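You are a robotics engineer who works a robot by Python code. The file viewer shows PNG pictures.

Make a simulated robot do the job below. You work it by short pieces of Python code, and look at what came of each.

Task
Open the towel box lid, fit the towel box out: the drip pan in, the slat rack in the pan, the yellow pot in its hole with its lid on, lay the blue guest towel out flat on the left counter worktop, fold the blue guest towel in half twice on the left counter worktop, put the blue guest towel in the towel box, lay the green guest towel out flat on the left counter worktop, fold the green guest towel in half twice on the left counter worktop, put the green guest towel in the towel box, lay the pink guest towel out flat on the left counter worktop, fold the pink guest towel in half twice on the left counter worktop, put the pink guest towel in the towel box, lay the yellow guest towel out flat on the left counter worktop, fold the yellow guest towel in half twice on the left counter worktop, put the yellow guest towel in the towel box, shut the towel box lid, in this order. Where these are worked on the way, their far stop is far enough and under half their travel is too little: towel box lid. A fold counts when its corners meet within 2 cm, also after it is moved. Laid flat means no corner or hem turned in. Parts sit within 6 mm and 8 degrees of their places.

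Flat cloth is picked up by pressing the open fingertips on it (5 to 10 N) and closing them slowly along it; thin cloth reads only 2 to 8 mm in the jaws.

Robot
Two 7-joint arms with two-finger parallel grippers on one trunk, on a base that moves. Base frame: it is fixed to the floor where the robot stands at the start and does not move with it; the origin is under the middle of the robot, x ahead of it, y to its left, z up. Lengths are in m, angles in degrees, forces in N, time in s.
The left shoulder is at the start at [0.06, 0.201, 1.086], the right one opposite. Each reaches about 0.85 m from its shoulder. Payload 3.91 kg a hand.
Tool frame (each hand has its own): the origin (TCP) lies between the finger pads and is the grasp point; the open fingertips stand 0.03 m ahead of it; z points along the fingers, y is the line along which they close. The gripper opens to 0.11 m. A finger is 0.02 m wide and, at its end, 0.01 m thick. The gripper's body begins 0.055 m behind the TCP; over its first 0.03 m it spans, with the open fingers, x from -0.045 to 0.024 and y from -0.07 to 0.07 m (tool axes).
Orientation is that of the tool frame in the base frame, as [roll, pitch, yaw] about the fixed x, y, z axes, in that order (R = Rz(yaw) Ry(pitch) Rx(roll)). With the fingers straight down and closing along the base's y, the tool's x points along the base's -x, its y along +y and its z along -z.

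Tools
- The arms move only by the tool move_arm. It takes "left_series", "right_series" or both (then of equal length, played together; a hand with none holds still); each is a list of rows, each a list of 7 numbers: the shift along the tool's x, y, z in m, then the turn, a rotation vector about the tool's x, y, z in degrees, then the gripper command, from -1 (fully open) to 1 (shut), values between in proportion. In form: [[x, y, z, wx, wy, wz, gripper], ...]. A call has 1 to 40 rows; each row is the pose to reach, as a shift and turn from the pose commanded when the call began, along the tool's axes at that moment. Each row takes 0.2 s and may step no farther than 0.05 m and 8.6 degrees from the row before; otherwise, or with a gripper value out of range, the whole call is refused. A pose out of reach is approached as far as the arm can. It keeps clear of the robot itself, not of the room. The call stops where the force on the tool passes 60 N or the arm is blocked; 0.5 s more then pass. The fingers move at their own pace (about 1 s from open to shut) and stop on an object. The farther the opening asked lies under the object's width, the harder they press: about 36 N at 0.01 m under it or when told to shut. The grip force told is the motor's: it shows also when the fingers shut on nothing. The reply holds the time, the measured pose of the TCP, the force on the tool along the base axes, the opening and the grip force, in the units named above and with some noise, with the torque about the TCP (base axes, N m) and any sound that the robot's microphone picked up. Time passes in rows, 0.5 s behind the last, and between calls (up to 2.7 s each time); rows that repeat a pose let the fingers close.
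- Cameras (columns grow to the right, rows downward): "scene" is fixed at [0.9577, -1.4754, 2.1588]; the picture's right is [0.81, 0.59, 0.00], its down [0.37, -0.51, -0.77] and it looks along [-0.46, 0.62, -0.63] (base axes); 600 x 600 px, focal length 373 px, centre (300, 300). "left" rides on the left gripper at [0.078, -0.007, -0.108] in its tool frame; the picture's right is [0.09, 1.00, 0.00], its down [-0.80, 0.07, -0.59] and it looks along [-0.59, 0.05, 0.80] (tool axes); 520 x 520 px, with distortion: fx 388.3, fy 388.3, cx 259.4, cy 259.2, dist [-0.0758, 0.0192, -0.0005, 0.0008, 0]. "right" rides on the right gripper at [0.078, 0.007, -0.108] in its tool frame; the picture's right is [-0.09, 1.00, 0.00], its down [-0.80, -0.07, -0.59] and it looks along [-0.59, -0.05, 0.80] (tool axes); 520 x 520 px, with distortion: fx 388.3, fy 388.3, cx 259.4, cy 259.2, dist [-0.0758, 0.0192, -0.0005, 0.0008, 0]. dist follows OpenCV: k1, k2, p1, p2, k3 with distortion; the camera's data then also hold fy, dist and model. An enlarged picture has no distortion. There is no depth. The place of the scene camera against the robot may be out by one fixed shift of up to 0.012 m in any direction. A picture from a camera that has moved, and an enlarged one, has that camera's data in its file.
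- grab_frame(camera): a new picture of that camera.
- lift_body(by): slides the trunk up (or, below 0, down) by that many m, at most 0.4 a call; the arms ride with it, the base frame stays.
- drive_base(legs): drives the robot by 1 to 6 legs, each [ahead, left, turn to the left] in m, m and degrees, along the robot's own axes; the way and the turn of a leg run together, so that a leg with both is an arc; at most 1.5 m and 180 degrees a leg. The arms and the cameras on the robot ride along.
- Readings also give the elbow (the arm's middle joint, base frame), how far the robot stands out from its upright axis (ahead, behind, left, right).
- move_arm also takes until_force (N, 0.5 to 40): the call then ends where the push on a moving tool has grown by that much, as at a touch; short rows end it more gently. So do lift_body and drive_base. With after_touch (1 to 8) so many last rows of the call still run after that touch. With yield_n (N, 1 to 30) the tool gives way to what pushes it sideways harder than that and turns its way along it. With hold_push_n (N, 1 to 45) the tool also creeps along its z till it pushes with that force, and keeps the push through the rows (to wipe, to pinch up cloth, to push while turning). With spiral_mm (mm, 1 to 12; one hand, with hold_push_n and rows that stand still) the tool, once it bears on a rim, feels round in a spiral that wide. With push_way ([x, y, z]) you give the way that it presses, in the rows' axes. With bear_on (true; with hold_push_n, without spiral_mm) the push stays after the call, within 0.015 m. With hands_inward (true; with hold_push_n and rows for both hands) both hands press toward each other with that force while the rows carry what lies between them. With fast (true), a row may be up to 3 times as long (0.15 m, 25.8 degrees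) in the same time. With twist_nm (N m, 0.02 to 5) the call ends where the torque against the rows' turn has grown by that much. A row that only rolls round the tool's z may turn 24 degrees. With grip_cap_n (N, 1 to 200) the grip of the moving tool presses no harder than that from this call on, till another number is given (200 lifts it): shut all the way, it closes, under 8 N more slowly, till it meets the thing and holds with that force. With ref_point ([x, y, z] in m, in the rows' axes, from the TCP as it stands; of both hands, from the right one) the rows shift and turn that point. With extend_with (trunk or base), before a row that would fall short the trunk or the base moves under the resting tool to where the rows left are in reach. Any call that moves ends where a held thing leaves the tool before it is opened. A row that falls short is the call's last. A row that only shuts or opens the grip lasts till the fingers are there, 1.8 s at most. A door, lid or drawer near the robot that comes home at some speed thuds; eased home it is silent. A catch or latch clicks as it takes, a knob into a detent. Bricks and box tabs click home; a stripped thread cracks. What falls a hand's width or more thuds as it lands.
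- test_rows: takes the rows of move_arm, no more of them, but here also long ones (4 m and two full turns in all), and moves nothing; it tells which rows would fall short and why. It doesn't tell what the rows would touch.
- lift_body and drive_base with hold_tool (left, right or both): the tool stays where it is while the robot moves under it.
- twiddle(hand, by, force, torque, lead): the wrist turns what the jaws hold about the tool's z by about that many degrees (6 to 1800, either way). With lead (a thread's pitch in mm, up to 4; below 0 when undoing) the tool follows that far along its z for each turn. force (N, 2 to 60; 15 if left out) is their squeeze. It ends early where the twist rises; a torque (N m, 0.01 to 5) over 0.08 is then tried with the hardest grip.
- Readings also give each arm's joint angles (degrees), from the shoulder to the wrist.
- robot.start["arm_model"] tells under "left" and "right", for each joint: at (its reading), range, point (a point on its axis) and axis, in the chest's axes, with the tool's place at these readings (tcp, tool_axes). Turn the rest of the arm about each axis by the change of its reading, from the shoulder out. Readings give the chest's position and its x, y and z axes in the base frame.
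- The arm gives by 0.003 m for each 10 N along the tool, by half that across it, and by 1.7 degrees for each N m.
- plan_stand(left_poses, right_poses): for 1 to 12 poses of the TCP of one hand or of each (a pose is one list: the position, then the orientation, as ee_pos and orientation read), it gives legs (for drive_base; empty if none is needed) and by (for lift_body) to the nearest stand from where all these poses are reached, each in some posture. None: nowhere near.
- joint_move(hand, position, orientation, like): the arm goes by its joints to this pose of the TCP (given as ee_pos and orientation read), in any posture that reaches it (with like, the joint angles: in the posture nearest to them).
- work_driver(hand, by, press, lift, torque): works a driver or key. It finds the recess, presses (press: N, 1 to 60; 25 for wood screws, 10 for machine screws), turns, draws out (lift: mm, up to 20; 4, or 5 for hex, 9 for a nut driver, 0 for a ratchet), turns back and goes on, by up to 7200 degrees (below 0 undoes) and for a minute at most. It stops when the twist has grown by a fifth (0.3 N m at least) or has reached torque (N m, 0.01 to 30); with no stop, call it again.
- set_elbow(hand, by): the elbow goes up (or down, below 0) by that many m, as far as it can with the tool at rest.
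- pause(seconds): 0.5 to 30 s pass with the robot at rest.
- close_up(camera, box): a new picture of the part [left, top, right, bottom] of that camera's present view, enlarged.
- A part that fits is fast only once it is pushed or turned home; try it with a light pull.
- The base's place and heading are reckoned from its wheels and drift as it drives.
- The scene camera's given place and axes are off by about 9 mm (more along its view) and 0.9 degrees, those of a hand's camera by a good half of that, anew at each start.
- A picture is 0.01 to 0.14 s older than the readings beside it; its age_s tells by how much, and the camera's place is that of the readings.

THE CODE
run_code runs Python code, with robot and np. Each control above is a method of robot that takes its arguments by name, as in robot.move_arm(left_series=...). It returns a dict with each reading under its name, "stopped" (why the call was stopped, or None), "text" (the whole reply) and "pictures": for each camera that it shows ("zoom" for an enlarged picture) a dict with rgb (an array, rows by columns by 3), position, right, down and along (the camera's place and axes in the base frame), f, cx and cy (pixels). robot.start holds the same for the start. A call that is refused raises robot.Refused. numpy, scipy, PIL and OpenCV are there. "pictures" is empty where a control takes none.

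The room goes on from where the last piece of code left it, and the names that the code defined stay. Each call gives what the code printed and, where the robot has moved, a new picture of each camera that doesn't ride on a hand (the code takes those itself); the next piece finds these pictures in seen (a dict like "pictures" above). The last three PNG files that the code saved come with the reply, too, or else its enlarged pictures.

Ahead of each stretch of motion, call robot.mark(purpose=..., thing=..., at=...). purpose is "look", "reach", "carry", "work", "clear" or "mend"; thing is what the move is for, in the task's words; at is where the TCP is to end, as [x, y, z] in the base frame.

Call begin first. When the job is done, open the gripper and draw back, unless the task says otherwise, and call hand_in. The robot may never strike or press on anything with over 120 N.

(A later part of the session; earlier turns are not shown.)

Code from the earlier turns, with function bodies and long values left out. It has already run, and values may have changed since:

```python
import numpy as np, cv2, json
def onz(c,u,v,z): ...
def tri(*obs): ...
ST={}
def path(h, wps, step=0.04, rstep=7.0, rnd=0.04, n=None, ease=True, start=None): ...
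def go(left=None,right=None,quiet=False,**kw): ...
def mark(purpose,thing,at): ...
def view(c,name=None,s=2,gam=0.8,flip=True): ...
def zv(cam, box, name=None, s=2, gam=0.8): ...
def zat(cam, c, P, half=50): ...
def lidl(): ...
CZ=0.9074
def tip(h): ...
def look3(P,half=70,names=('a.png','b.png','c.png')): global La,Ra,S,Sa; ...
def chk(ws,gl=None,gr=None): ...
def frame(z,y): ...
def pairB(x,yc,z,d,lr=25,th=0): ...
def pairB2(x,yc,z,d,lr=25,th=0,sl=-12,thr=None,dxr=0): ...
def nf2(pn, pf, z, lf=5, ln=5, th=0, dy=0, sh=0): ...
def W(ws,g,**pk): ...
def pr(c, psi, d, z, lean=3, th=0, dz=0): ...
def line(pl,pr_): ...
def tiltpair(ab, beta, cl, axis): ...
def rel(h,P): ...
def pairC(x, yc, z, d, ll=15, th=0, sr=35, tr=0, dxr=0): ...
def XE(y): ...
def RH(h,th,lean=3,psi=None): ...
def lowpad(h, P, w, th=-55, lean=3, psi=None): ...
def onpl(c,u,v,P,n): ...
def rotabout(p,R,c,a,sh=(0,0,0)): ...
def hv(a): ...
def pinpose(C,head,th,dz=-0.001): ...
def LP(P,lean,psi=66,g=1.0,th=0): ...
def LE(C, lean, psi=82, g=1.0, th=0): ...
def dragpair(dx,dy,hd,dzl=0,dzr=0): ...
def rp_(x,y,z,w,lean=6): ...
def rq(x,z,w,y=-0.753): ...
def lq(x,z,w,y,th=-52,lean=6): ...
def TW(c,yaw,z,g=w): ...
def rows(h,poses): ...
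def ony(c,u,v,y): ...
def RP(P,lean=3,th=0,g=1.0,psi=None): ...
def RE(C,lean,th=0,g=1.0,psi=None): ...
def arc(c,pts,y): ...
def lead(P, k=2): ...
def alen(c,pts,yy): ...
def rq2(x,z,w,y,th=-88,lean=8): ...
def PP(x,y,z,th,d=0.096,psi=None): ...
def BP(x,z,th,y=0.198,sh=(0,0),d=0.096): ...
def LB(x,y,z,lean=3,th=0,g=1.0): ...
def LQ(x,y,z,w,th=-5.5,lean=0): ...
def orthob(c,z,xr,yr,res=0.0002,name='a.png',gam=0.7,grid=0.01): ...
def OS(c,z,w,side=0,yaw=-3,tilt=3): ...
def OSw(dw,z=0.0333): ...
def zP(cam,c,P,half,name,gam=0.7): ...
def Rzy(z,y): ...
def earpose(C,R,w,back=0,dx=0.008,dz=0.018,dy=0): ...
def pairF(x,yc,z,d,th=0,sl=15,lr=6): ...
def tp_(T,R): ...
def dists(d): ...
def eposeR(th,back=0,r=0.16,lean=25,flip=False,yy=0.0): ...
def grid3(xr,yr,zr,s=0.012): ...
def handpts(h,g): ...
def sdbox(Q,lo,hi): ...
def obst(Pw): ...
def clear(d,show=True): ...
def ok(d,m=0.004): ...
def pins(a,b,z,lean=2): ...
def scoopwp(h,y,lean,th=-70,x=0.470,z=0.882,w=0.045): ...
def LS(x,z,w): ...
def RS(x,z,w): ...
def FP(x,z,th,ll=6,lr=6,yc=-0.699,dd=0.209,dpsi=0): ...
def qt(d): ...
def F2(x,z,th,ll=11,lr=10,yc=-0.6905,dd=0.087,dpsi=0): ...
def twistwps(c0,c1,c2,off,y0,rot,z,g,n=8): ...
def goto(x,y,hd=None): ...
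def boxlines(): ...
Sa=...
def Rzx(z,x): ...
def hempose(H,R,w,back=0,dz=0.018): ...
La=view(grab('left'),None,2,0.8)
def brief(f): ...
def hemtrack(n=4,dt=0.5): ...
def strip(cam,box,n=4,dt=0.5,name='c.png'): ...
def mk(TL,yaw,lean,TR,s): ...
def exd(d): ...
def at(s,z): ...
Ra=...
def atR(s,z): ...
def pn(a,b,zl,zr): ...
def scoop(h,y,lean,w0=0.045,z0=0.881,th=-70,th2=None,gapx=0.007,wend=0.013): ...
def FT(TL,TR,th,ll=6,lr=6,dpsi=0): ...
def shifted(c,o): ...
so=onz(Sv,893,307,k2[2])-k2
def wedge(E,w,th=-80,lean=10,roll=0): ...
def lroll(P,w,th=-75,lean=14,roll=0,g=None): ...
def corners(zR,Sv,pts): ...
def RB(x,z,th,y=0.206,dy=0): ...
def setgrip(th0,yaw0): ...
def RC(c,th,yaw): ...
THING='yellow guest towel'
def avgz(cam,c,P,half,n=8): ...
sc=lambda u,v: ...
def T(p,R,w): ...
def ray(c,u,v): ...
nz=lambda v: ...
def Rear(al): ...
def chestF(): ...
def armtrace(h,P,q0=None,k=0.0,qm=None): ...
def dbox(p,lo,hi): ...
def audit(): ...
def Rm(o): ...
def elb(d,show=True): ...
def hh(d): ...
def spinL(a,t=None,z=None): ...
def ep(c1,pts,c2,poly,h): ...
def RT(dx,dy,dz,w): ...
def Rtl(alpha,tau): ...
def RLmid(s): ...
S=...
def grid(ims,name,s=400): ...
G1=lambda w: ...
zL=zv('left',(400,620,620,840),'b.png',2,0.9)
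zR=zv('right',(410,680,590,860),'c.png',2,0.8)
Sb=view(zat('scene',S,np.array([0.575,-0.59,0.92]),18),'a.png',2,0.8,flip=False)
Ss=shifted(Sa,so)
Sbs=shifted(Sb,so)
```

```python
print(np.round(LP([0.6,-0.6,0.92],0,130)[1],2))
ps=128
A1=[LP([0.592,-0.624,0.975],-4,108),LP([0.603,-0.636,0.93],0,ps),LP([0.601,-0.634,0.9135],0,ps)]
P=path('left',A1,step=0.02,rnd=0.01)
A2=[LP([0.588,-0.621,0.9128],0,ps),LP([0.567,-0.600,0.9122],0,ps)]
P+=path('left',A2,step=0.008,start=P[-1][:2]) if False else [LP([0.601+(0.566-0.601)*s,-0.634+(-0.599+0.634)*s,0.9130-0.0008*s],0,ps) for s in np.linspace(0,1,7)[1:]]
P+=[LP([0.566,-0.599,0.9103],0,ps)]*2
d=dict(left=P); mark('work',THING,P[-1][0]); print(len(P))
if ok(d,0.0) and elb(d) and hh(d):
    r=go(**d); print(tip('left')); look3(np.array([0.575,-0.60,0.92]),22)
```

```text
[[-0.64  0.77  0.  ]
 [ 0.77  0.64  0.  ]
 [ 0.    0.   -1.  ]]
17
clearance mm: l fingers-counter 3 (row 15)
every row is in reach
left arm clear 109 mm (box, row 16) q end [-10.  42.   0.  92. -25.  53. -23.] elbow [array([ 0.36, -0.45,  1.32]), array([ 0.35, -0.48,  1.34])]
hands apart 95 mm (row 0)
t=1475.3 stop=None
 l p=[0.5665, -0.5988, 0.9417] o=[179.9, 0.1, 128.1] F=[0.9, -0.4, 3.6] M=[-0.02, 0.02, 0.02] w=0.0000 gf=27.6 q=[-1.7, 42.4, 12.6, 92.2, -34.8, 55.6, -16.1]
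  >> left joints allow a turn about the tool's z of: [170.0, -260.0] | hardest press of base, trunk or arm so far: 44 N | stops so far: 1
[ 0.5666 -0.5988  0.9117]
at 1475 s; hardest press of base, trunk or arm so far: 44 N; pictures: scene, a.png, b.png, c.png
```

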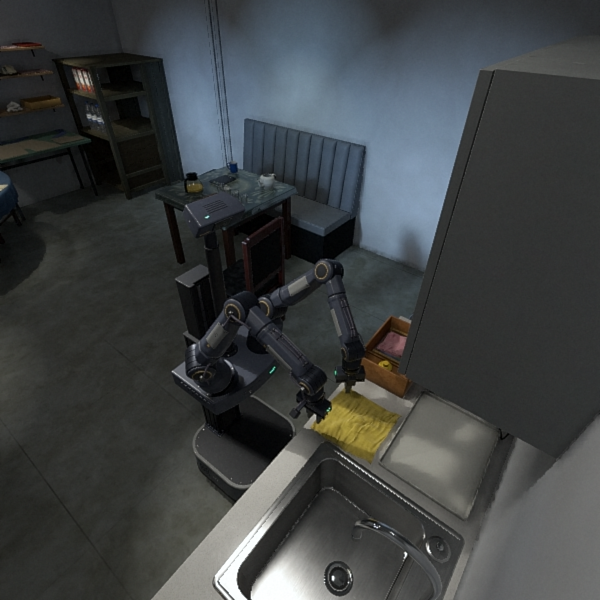

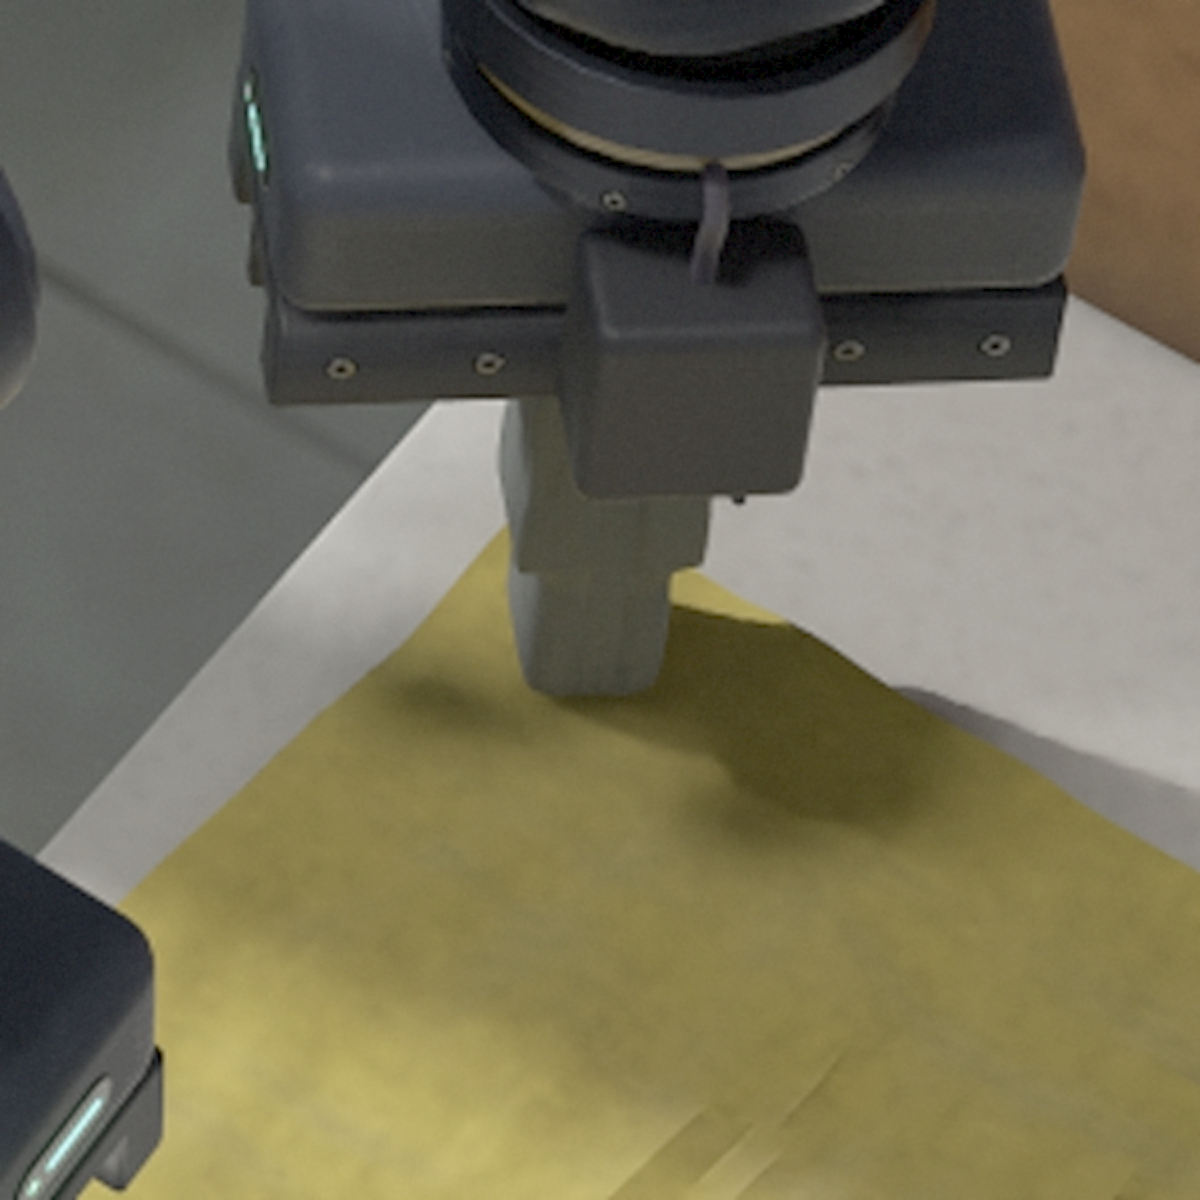

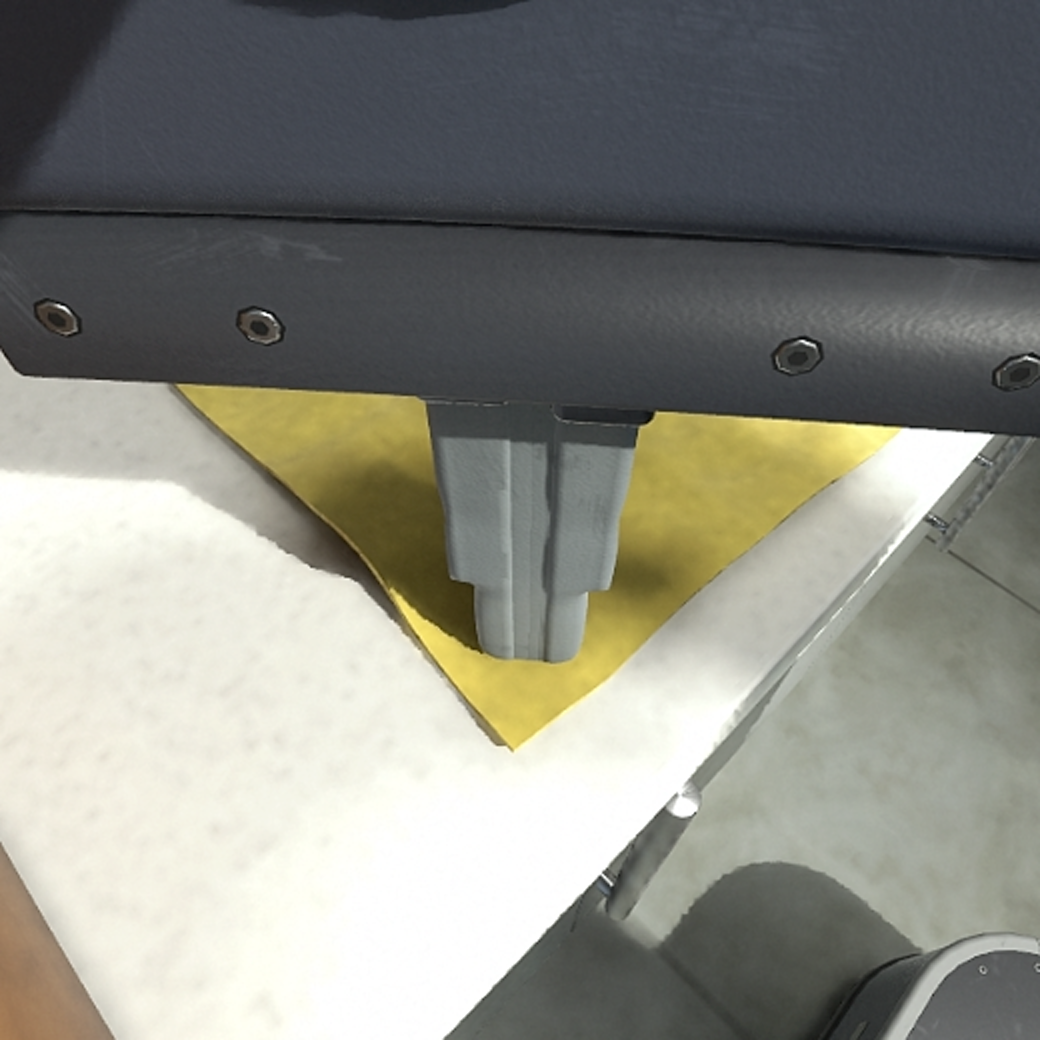

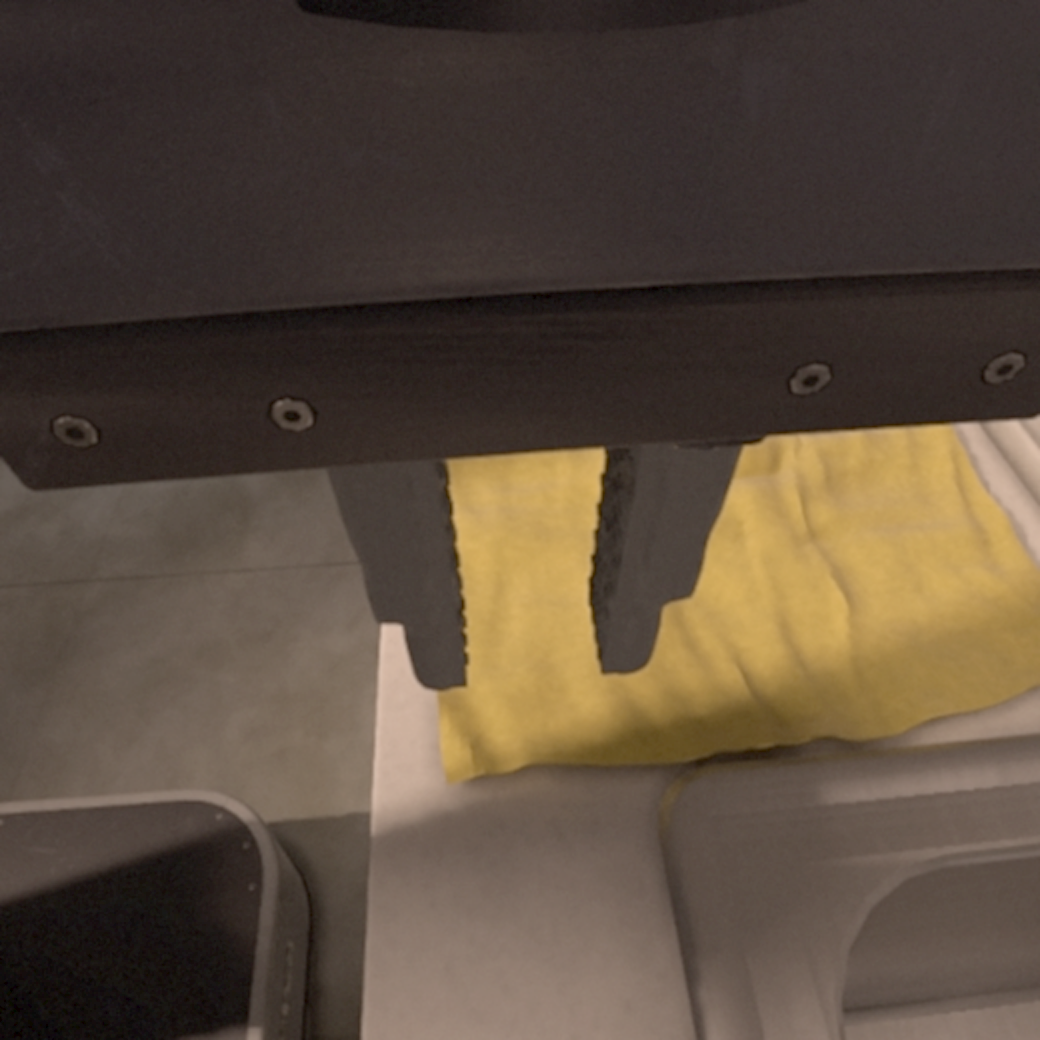

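```python
robot.pause(seconds=4)
P=path('left',[LP([0.566,-0.599,0.925],0,ps),LP([0.585,-0.612,0.97],-2,112)],step=0.015,rnd=0.008)
d=dict(left=P); mark('clear',THING,P[-1][0])
if ok(d,0.0):
    r=go(**d); look3(np.array([0.565,-0.59,0.92]),22)
```

```text
clearance mm: l fingers-counter 11 (row 0)
every row is in reach
t=1481.0 stop=None
 l p=[0.5856, -0.6127, 0.9996] o=[-179.8, -2.1, 111.9] F=[0.1, -0.1, 0.8] M=[-0.01, -0.01, 0.03] w=0.0000 gf=27.9 q=[-3.5, 41.9, 17.1, 82.8, -34.6, 68.8, -32.4]
  >> left joints allow a turn about the tool's z of: [150.0, -270.0] | hardest press of base, trunk or arm so far: 44 N | stops so far: 1
at 1481 s; hardest press of base, trunk or arm so far: 44 N; pictures: scene, a.png, b.png, c.png
```

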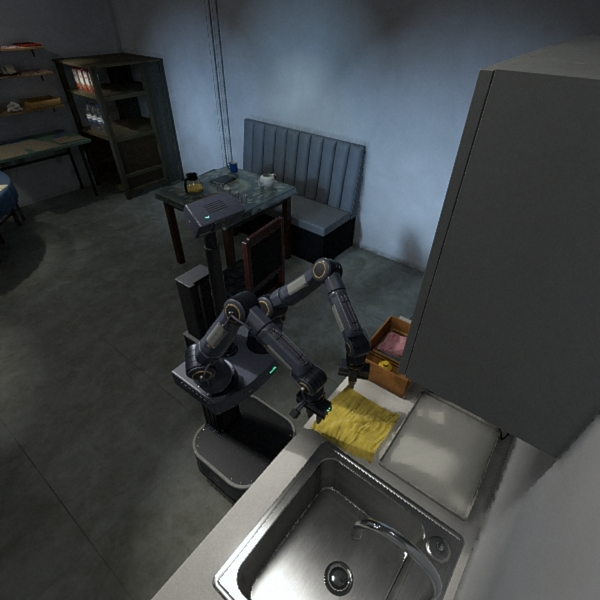

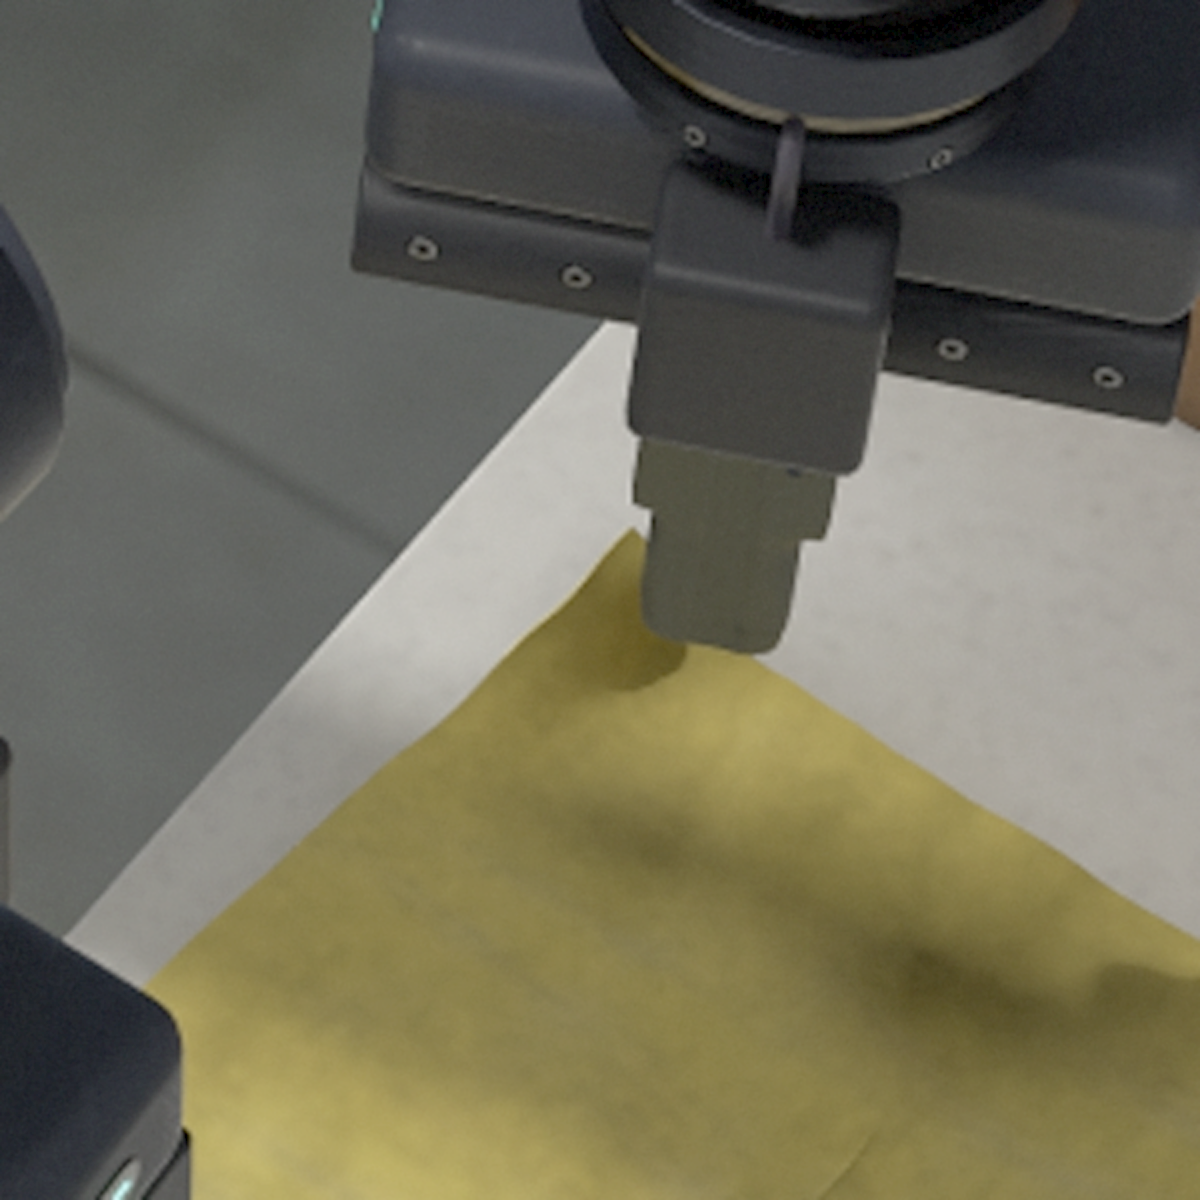

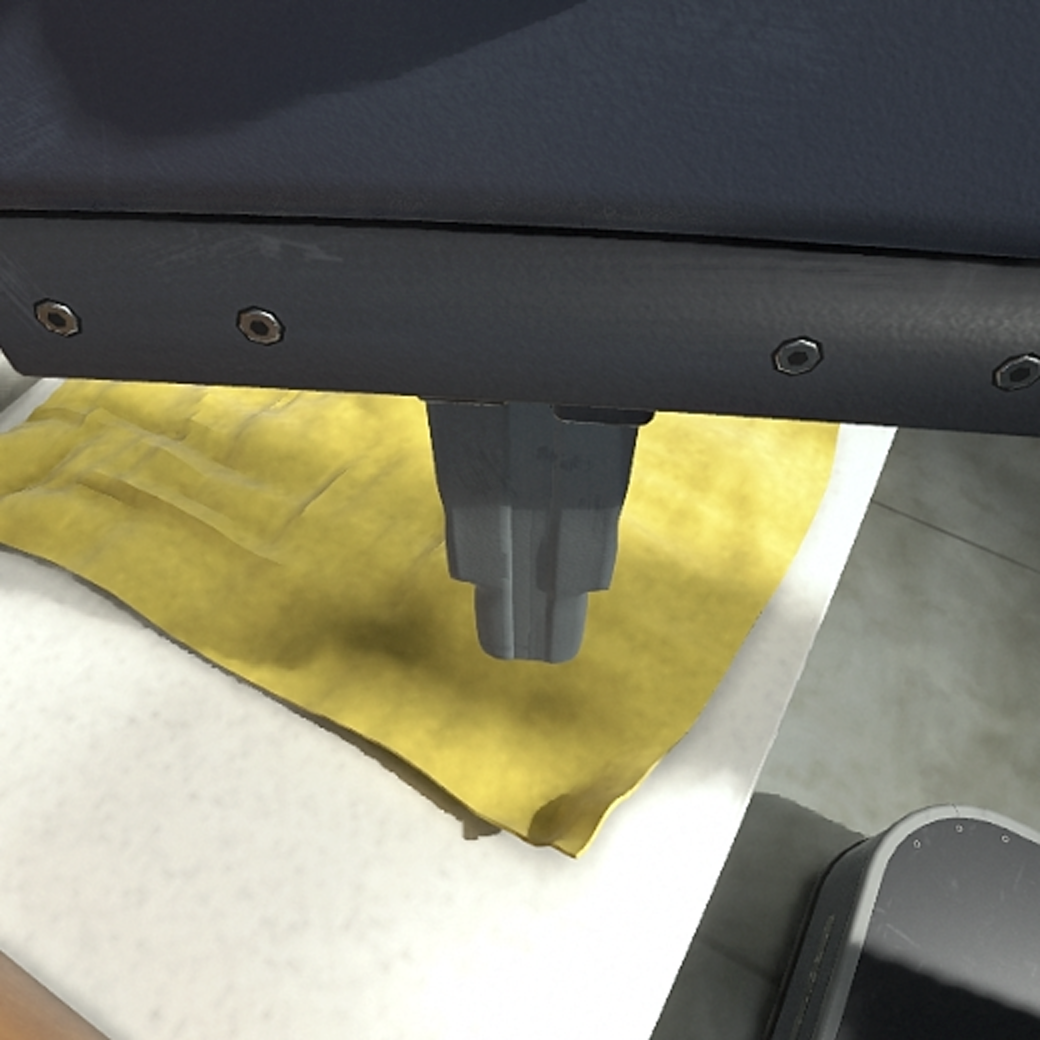

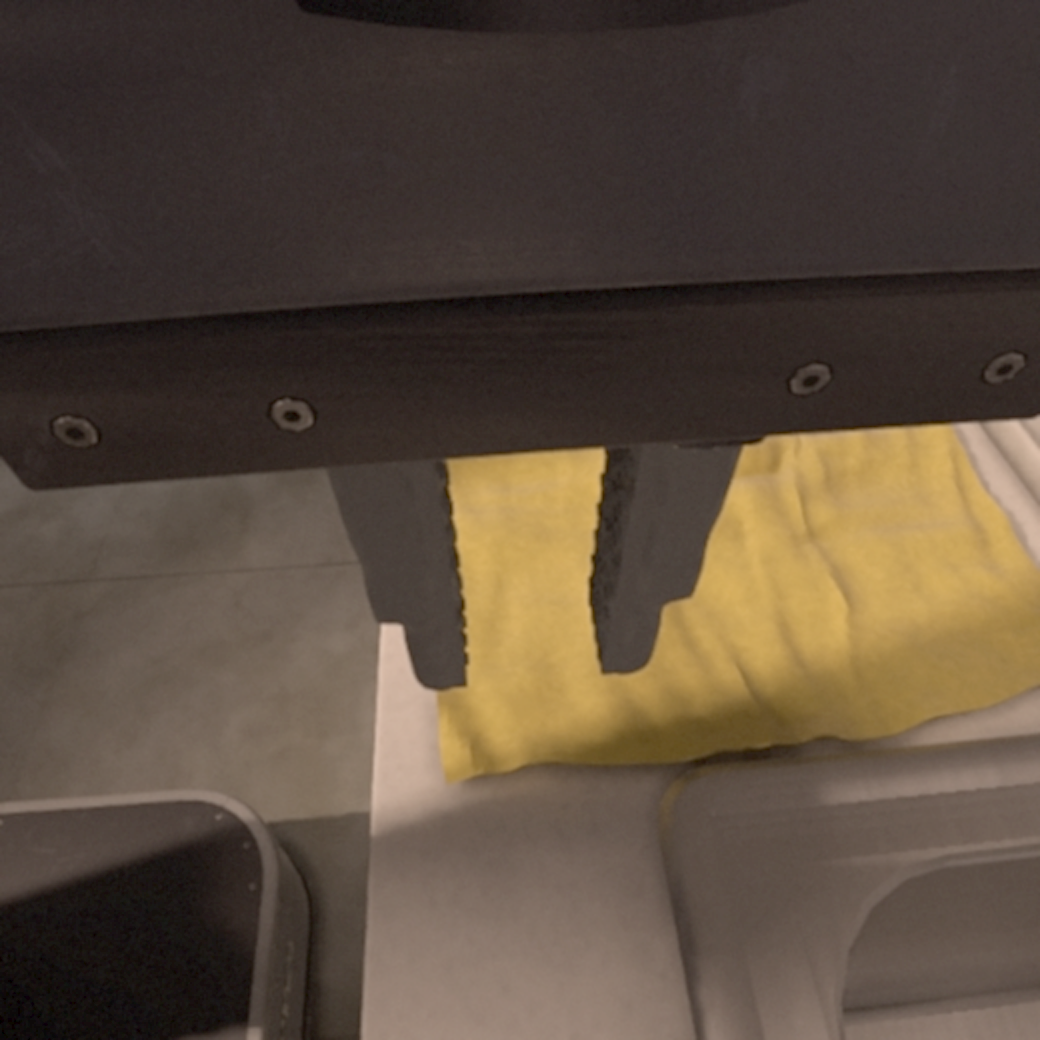

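```python
Ss=shifted(Sa,so)
print('B',tri((La,577,856),(Ss,633,527)))
zL=zv('left',(440,700,680,940),'b.png',2,0.9)
Sb=view(zat('scene',S,np.array([0.66,-0.70,0.92]),50),'a.png',2,0.8,flip=False)
print('nearR',onz(Ra,447,783,CZ+0.003))
```

```text
B (array([ 0.5578, -0.5821,  0.93  ]), [0.0005, 0.0005])
nearR [ 0.5377 -0.8183  0.9104]
at 1481 s; hardest press of base, trunk or arm so far: 44 N; pictures: b.png, a.png
```

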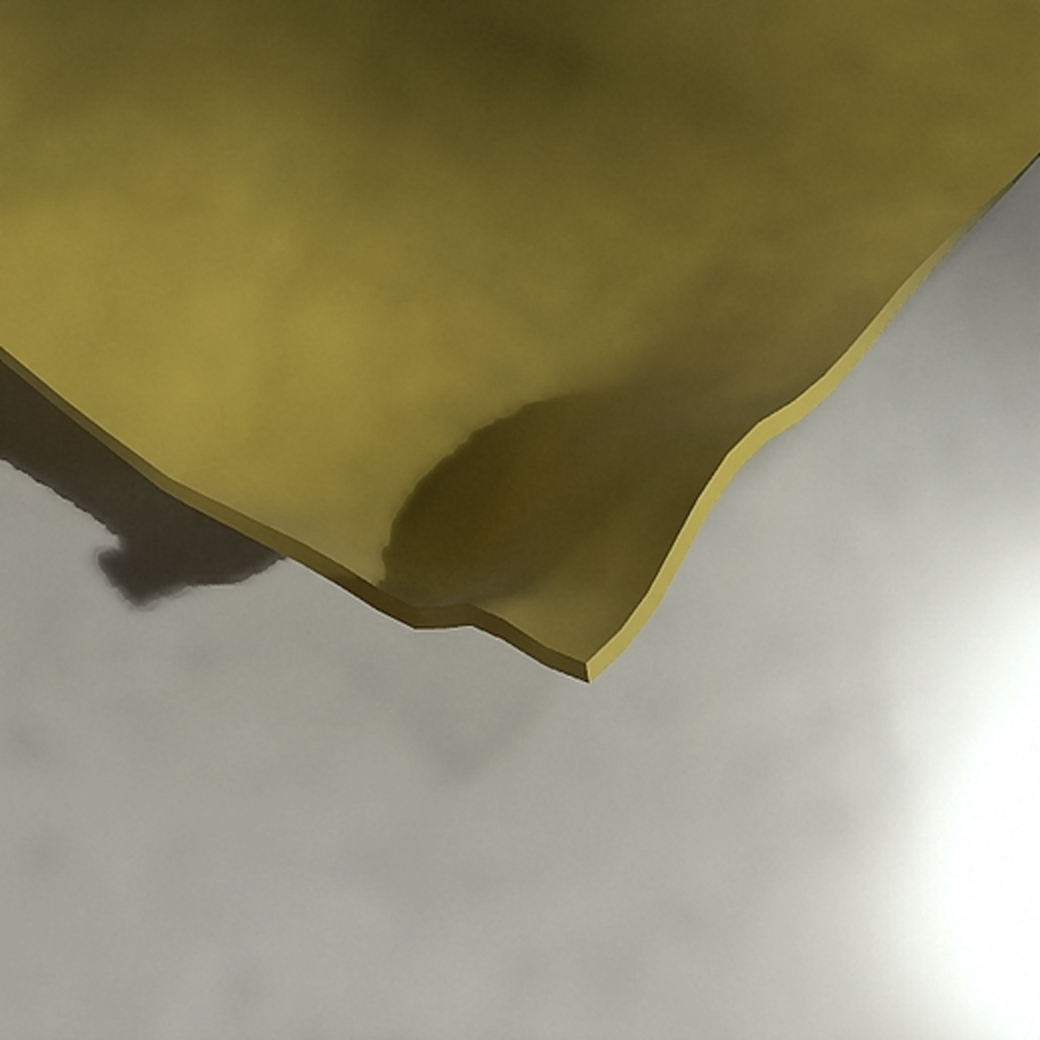

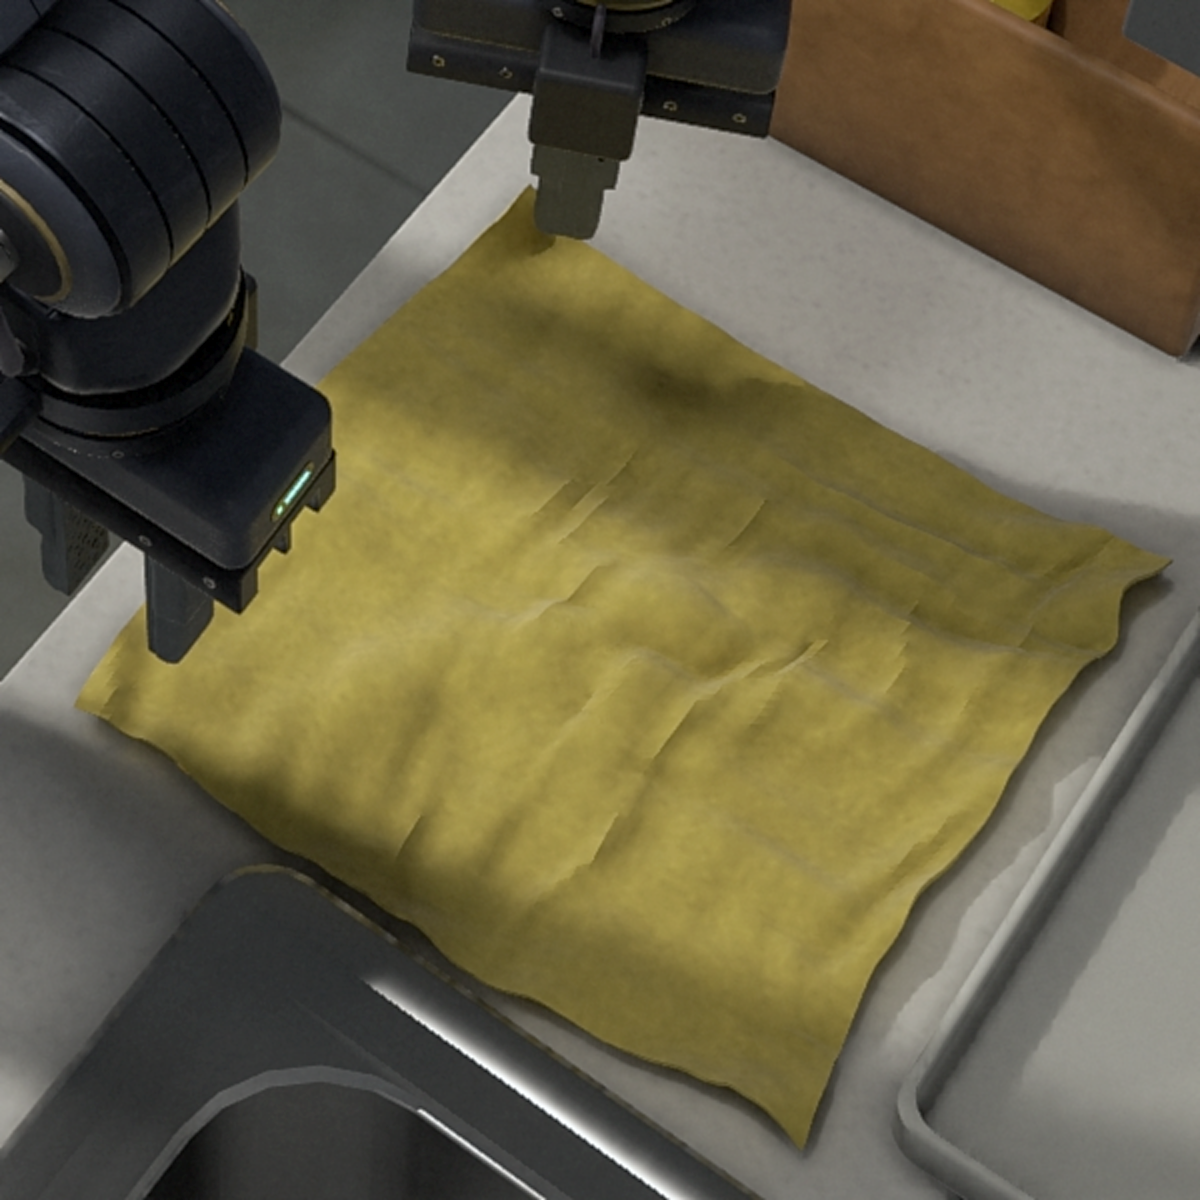

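```python
LN_=28
w_=lowpad('left',[0.567,-0.590,0.9198],0.028,-68,LN_); print(np.round(w_[1].T,2),w_[0])
u_=nz([w_[1][0,2],w_[1][1,2],0]); Bt=np.array([0.5578,-0.5821,0.0])
def BPt(s,z): return Bt+u_*s+np.array([0,0,z])
ws=[lowpad('left',[0.555,-0.60,0.972],0.02,-18,10),lowpad('left',BPt(-0.03,0.95),0.028,-46,22),lowpad('left',BPt(-0.028,0.9235),0.028,-66,LN_),lowpad('left',BPt(-0.010,0.9203),0.028,-68,LN_)]
P=path('left',ws,step=0.02,rstep=7,rnd=0.015); d=dict(left=P); print(len(P)); mark('mend',THING,w_[0])
if ok(d,0.0) and elb(d) and hh(d):
    r=go(**d); print(ST['left_elbow']); look3(np.array([0.555,-0.585,0.925]),20)
```

```text
[[ 0.47  0.87 -0.18]
 [ 0.37 -0.01  0.93]
 [ 0.8  -0.5  -0.33]] [ 0.5483 -0.5752  0.9427]
15
clearance mm: l fingers-counter 2 (row 14)
every row is in reach
left arm clear 124 mm (box, row 7) q end [ 15.  39.  -7. 133. -46. -59. -89.] elbow [array([ 0.34, -0.4 ,  1.32]), array([ 0.34, -0.39,  1.31])]
hands apart 129 mm (row 0)
t=1484.3 stop=None
 l p=[0.5296, -0.5609, 0.9441] o=[109.6, 10.1, 61.6] F=[-2.1, 2.6, 4.1] M=[0.07, 0.12, -0.05] w=0.0277 gf=0.1 q=[10.5, 39.5, -11.4, 133.4, -46.6, -61.3, -87.1]
  >> left joints allow a turn about the tool's z of: [170.0, -360.0] | hardest press of base, trunk or arm so far: 44 N | stops so far: 1
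[0.339, -0.4, 1.318]
at 1484 s; hardest press of base, trunk or arm so far: 44 N; pictures: scene, a.png, b.png, c.png
```

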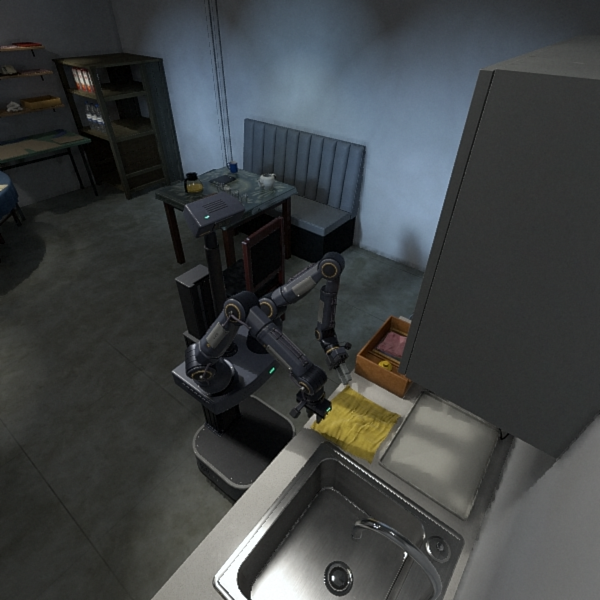

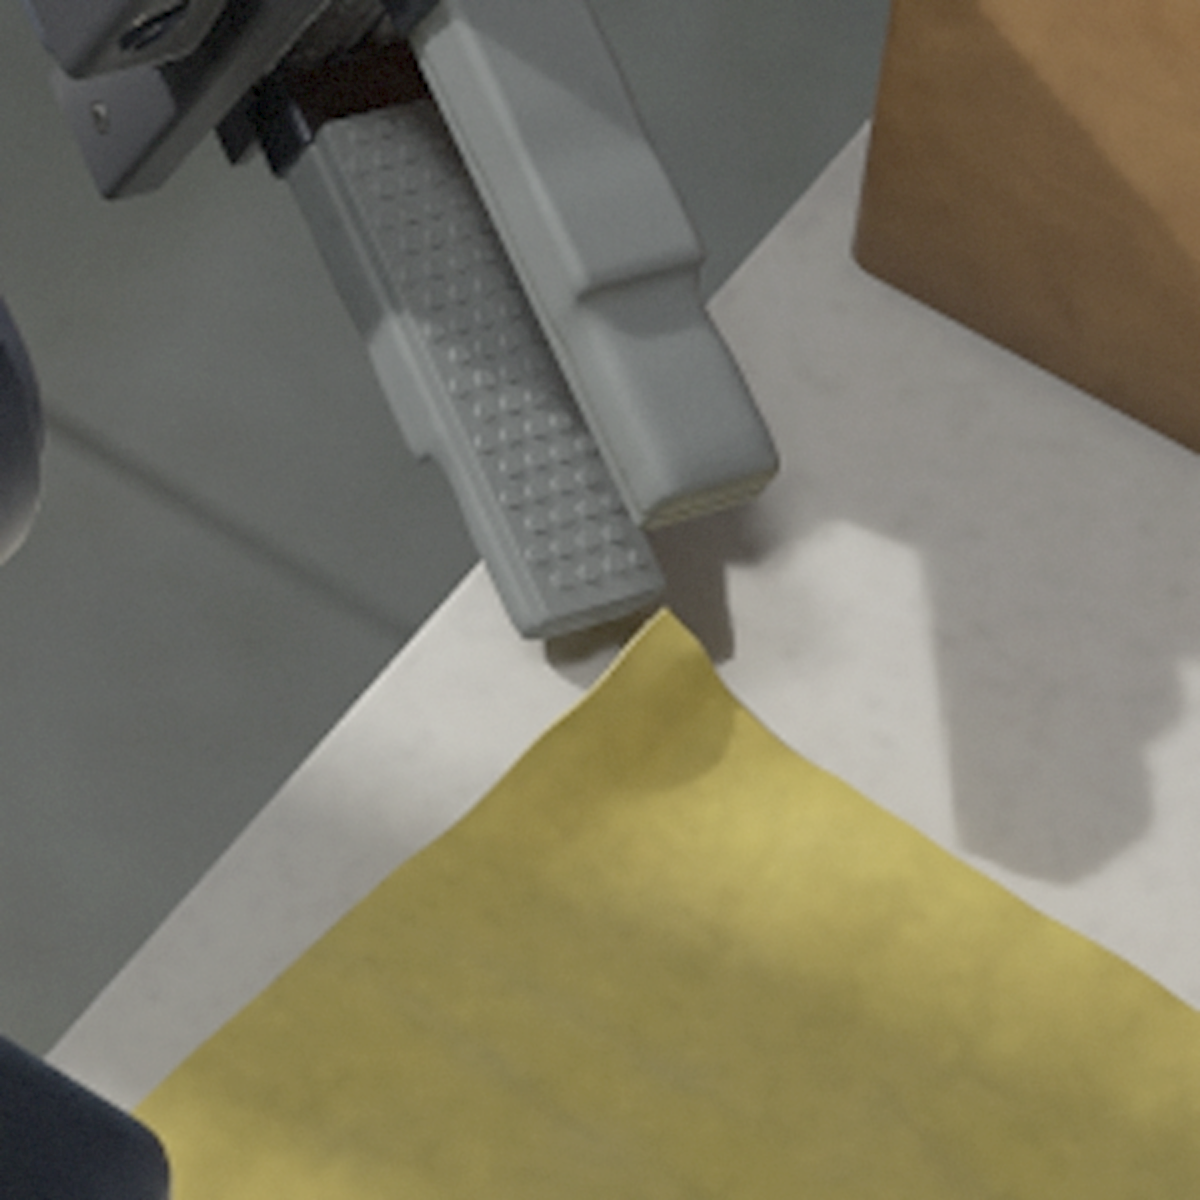

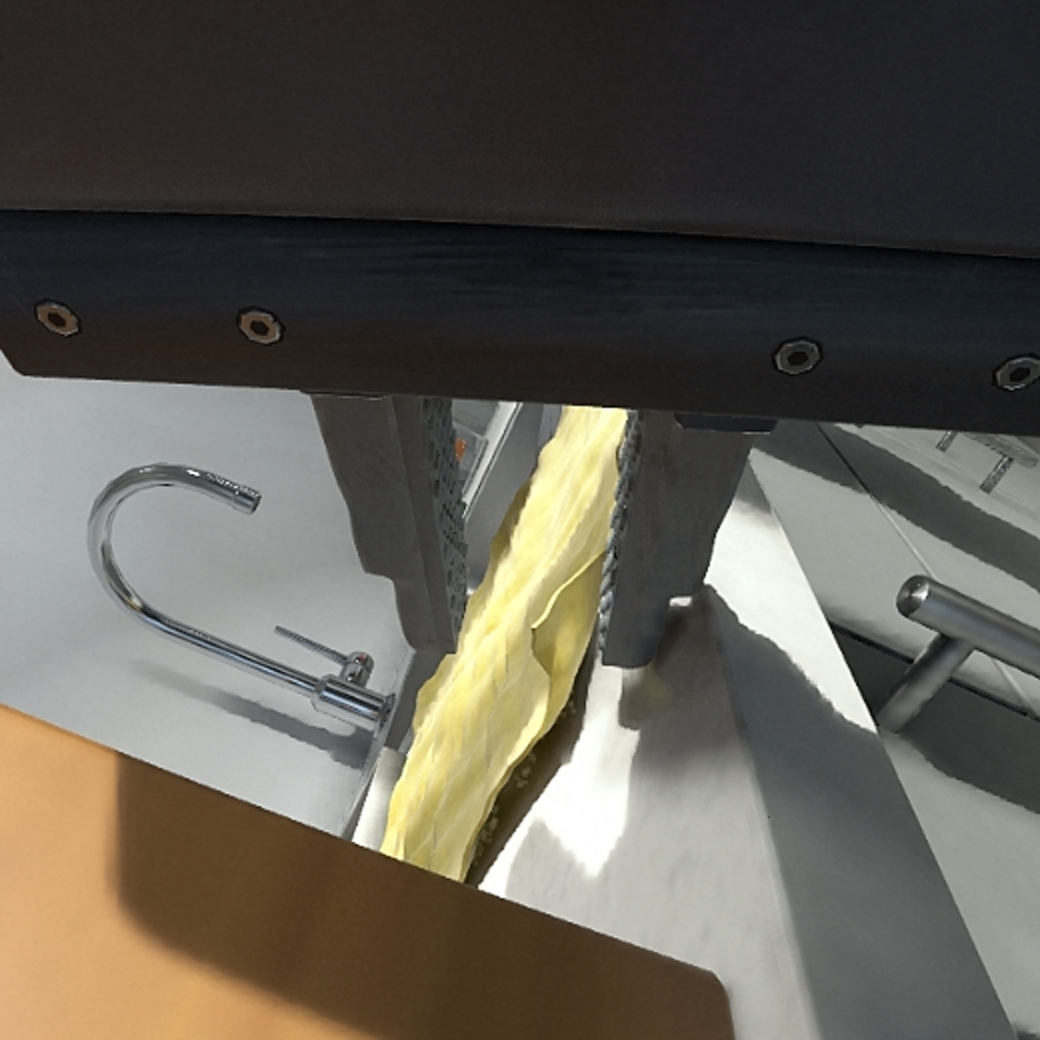

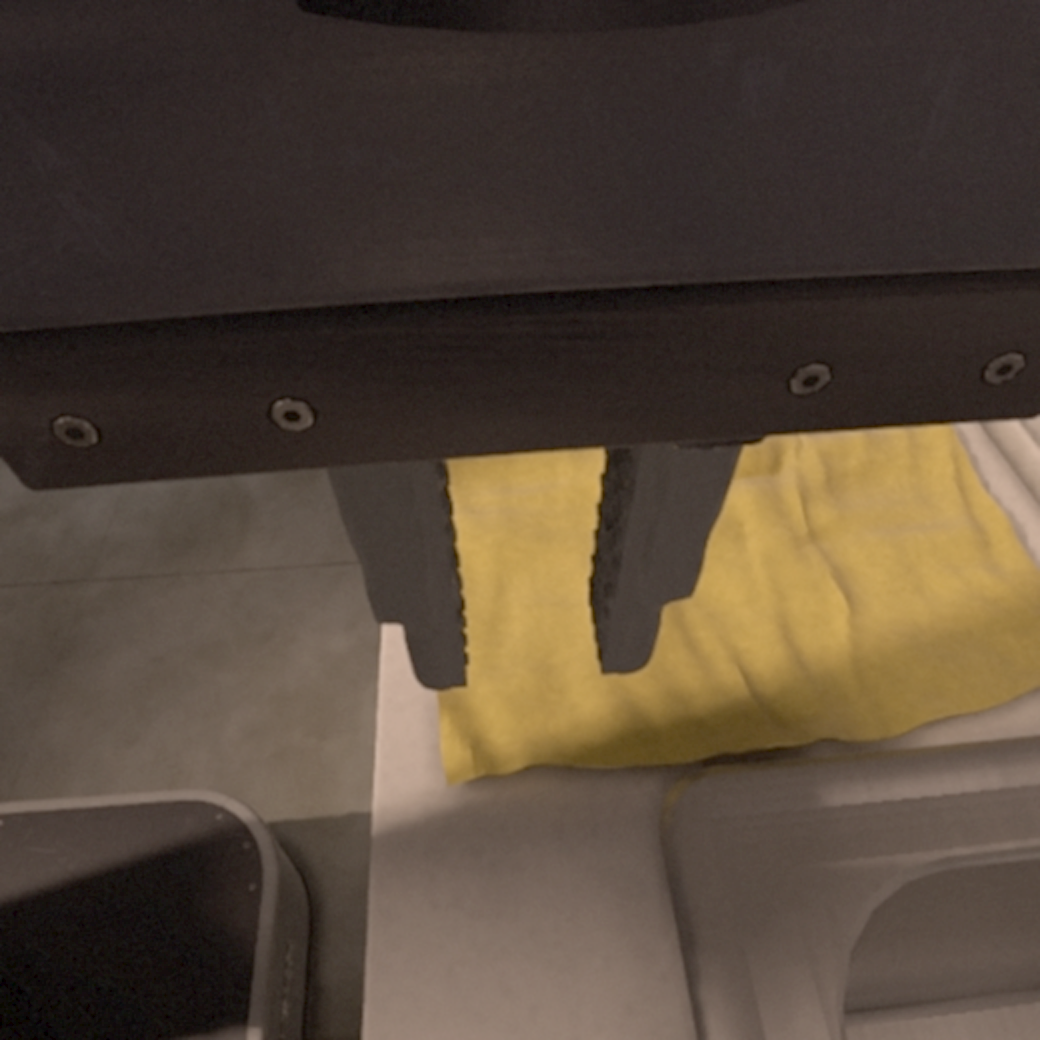

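```python
Ss=shifted(Sa,so); Bq,res=tri((La,533,628),(Ss,664,608)); print(Bq,res,rel('left',Bq))
Bt=np.array([Bq[0],Bq[1],0])
P=[lowpad('left',BPt(s,z),w,-68,LN_) for s,z,w in ((-0.007,0.9222,0.028),(0.0,0.9222,0.026),(0.006,0.9222,0.022),(0.011,0.9222,0.017),(0.012,0.9222,0.011),(0.012,0.9225,0.005))]
P+=[(*lowpad('left',BPt(0.012,0.9235),0.002,-68,LN_)[:2],1.0)]*2
d=dict(left=P)
if ok(d,0.0):
    r=go(**d); look3(np.array([0.555,-0.585,0.925]),20)
```

```text
[ 0.5582 -0.5827  0.9315] [0.0009, 0.0009] [-3.3 -0.7  8. ]
clearance mm: l fingers-counter 4 (row 0)
every row is in reach
t=1486.8 stop=None
 l p=[0.5448, -0.5741, 0.9339] o=[109.8, 10.2, 61.5] F=[0.6, 0.4, 1.0] M=[0.03, 0.12, -0.06] w=0.0018 gf=35.8 q=[8.8, 42.7, -10.2, 130.6, -43.4, -60.9, -87.7]
  >> left joints allow a turn about the tool's z of: [170.0, -360.0] | hardest press of base, trunk or arm so far: 44 N | stops so far: 1
at 1487 s; hardest press of base, trunk or arm so far: 44 N; pictures: scene, a.png, b.png, c.png
```

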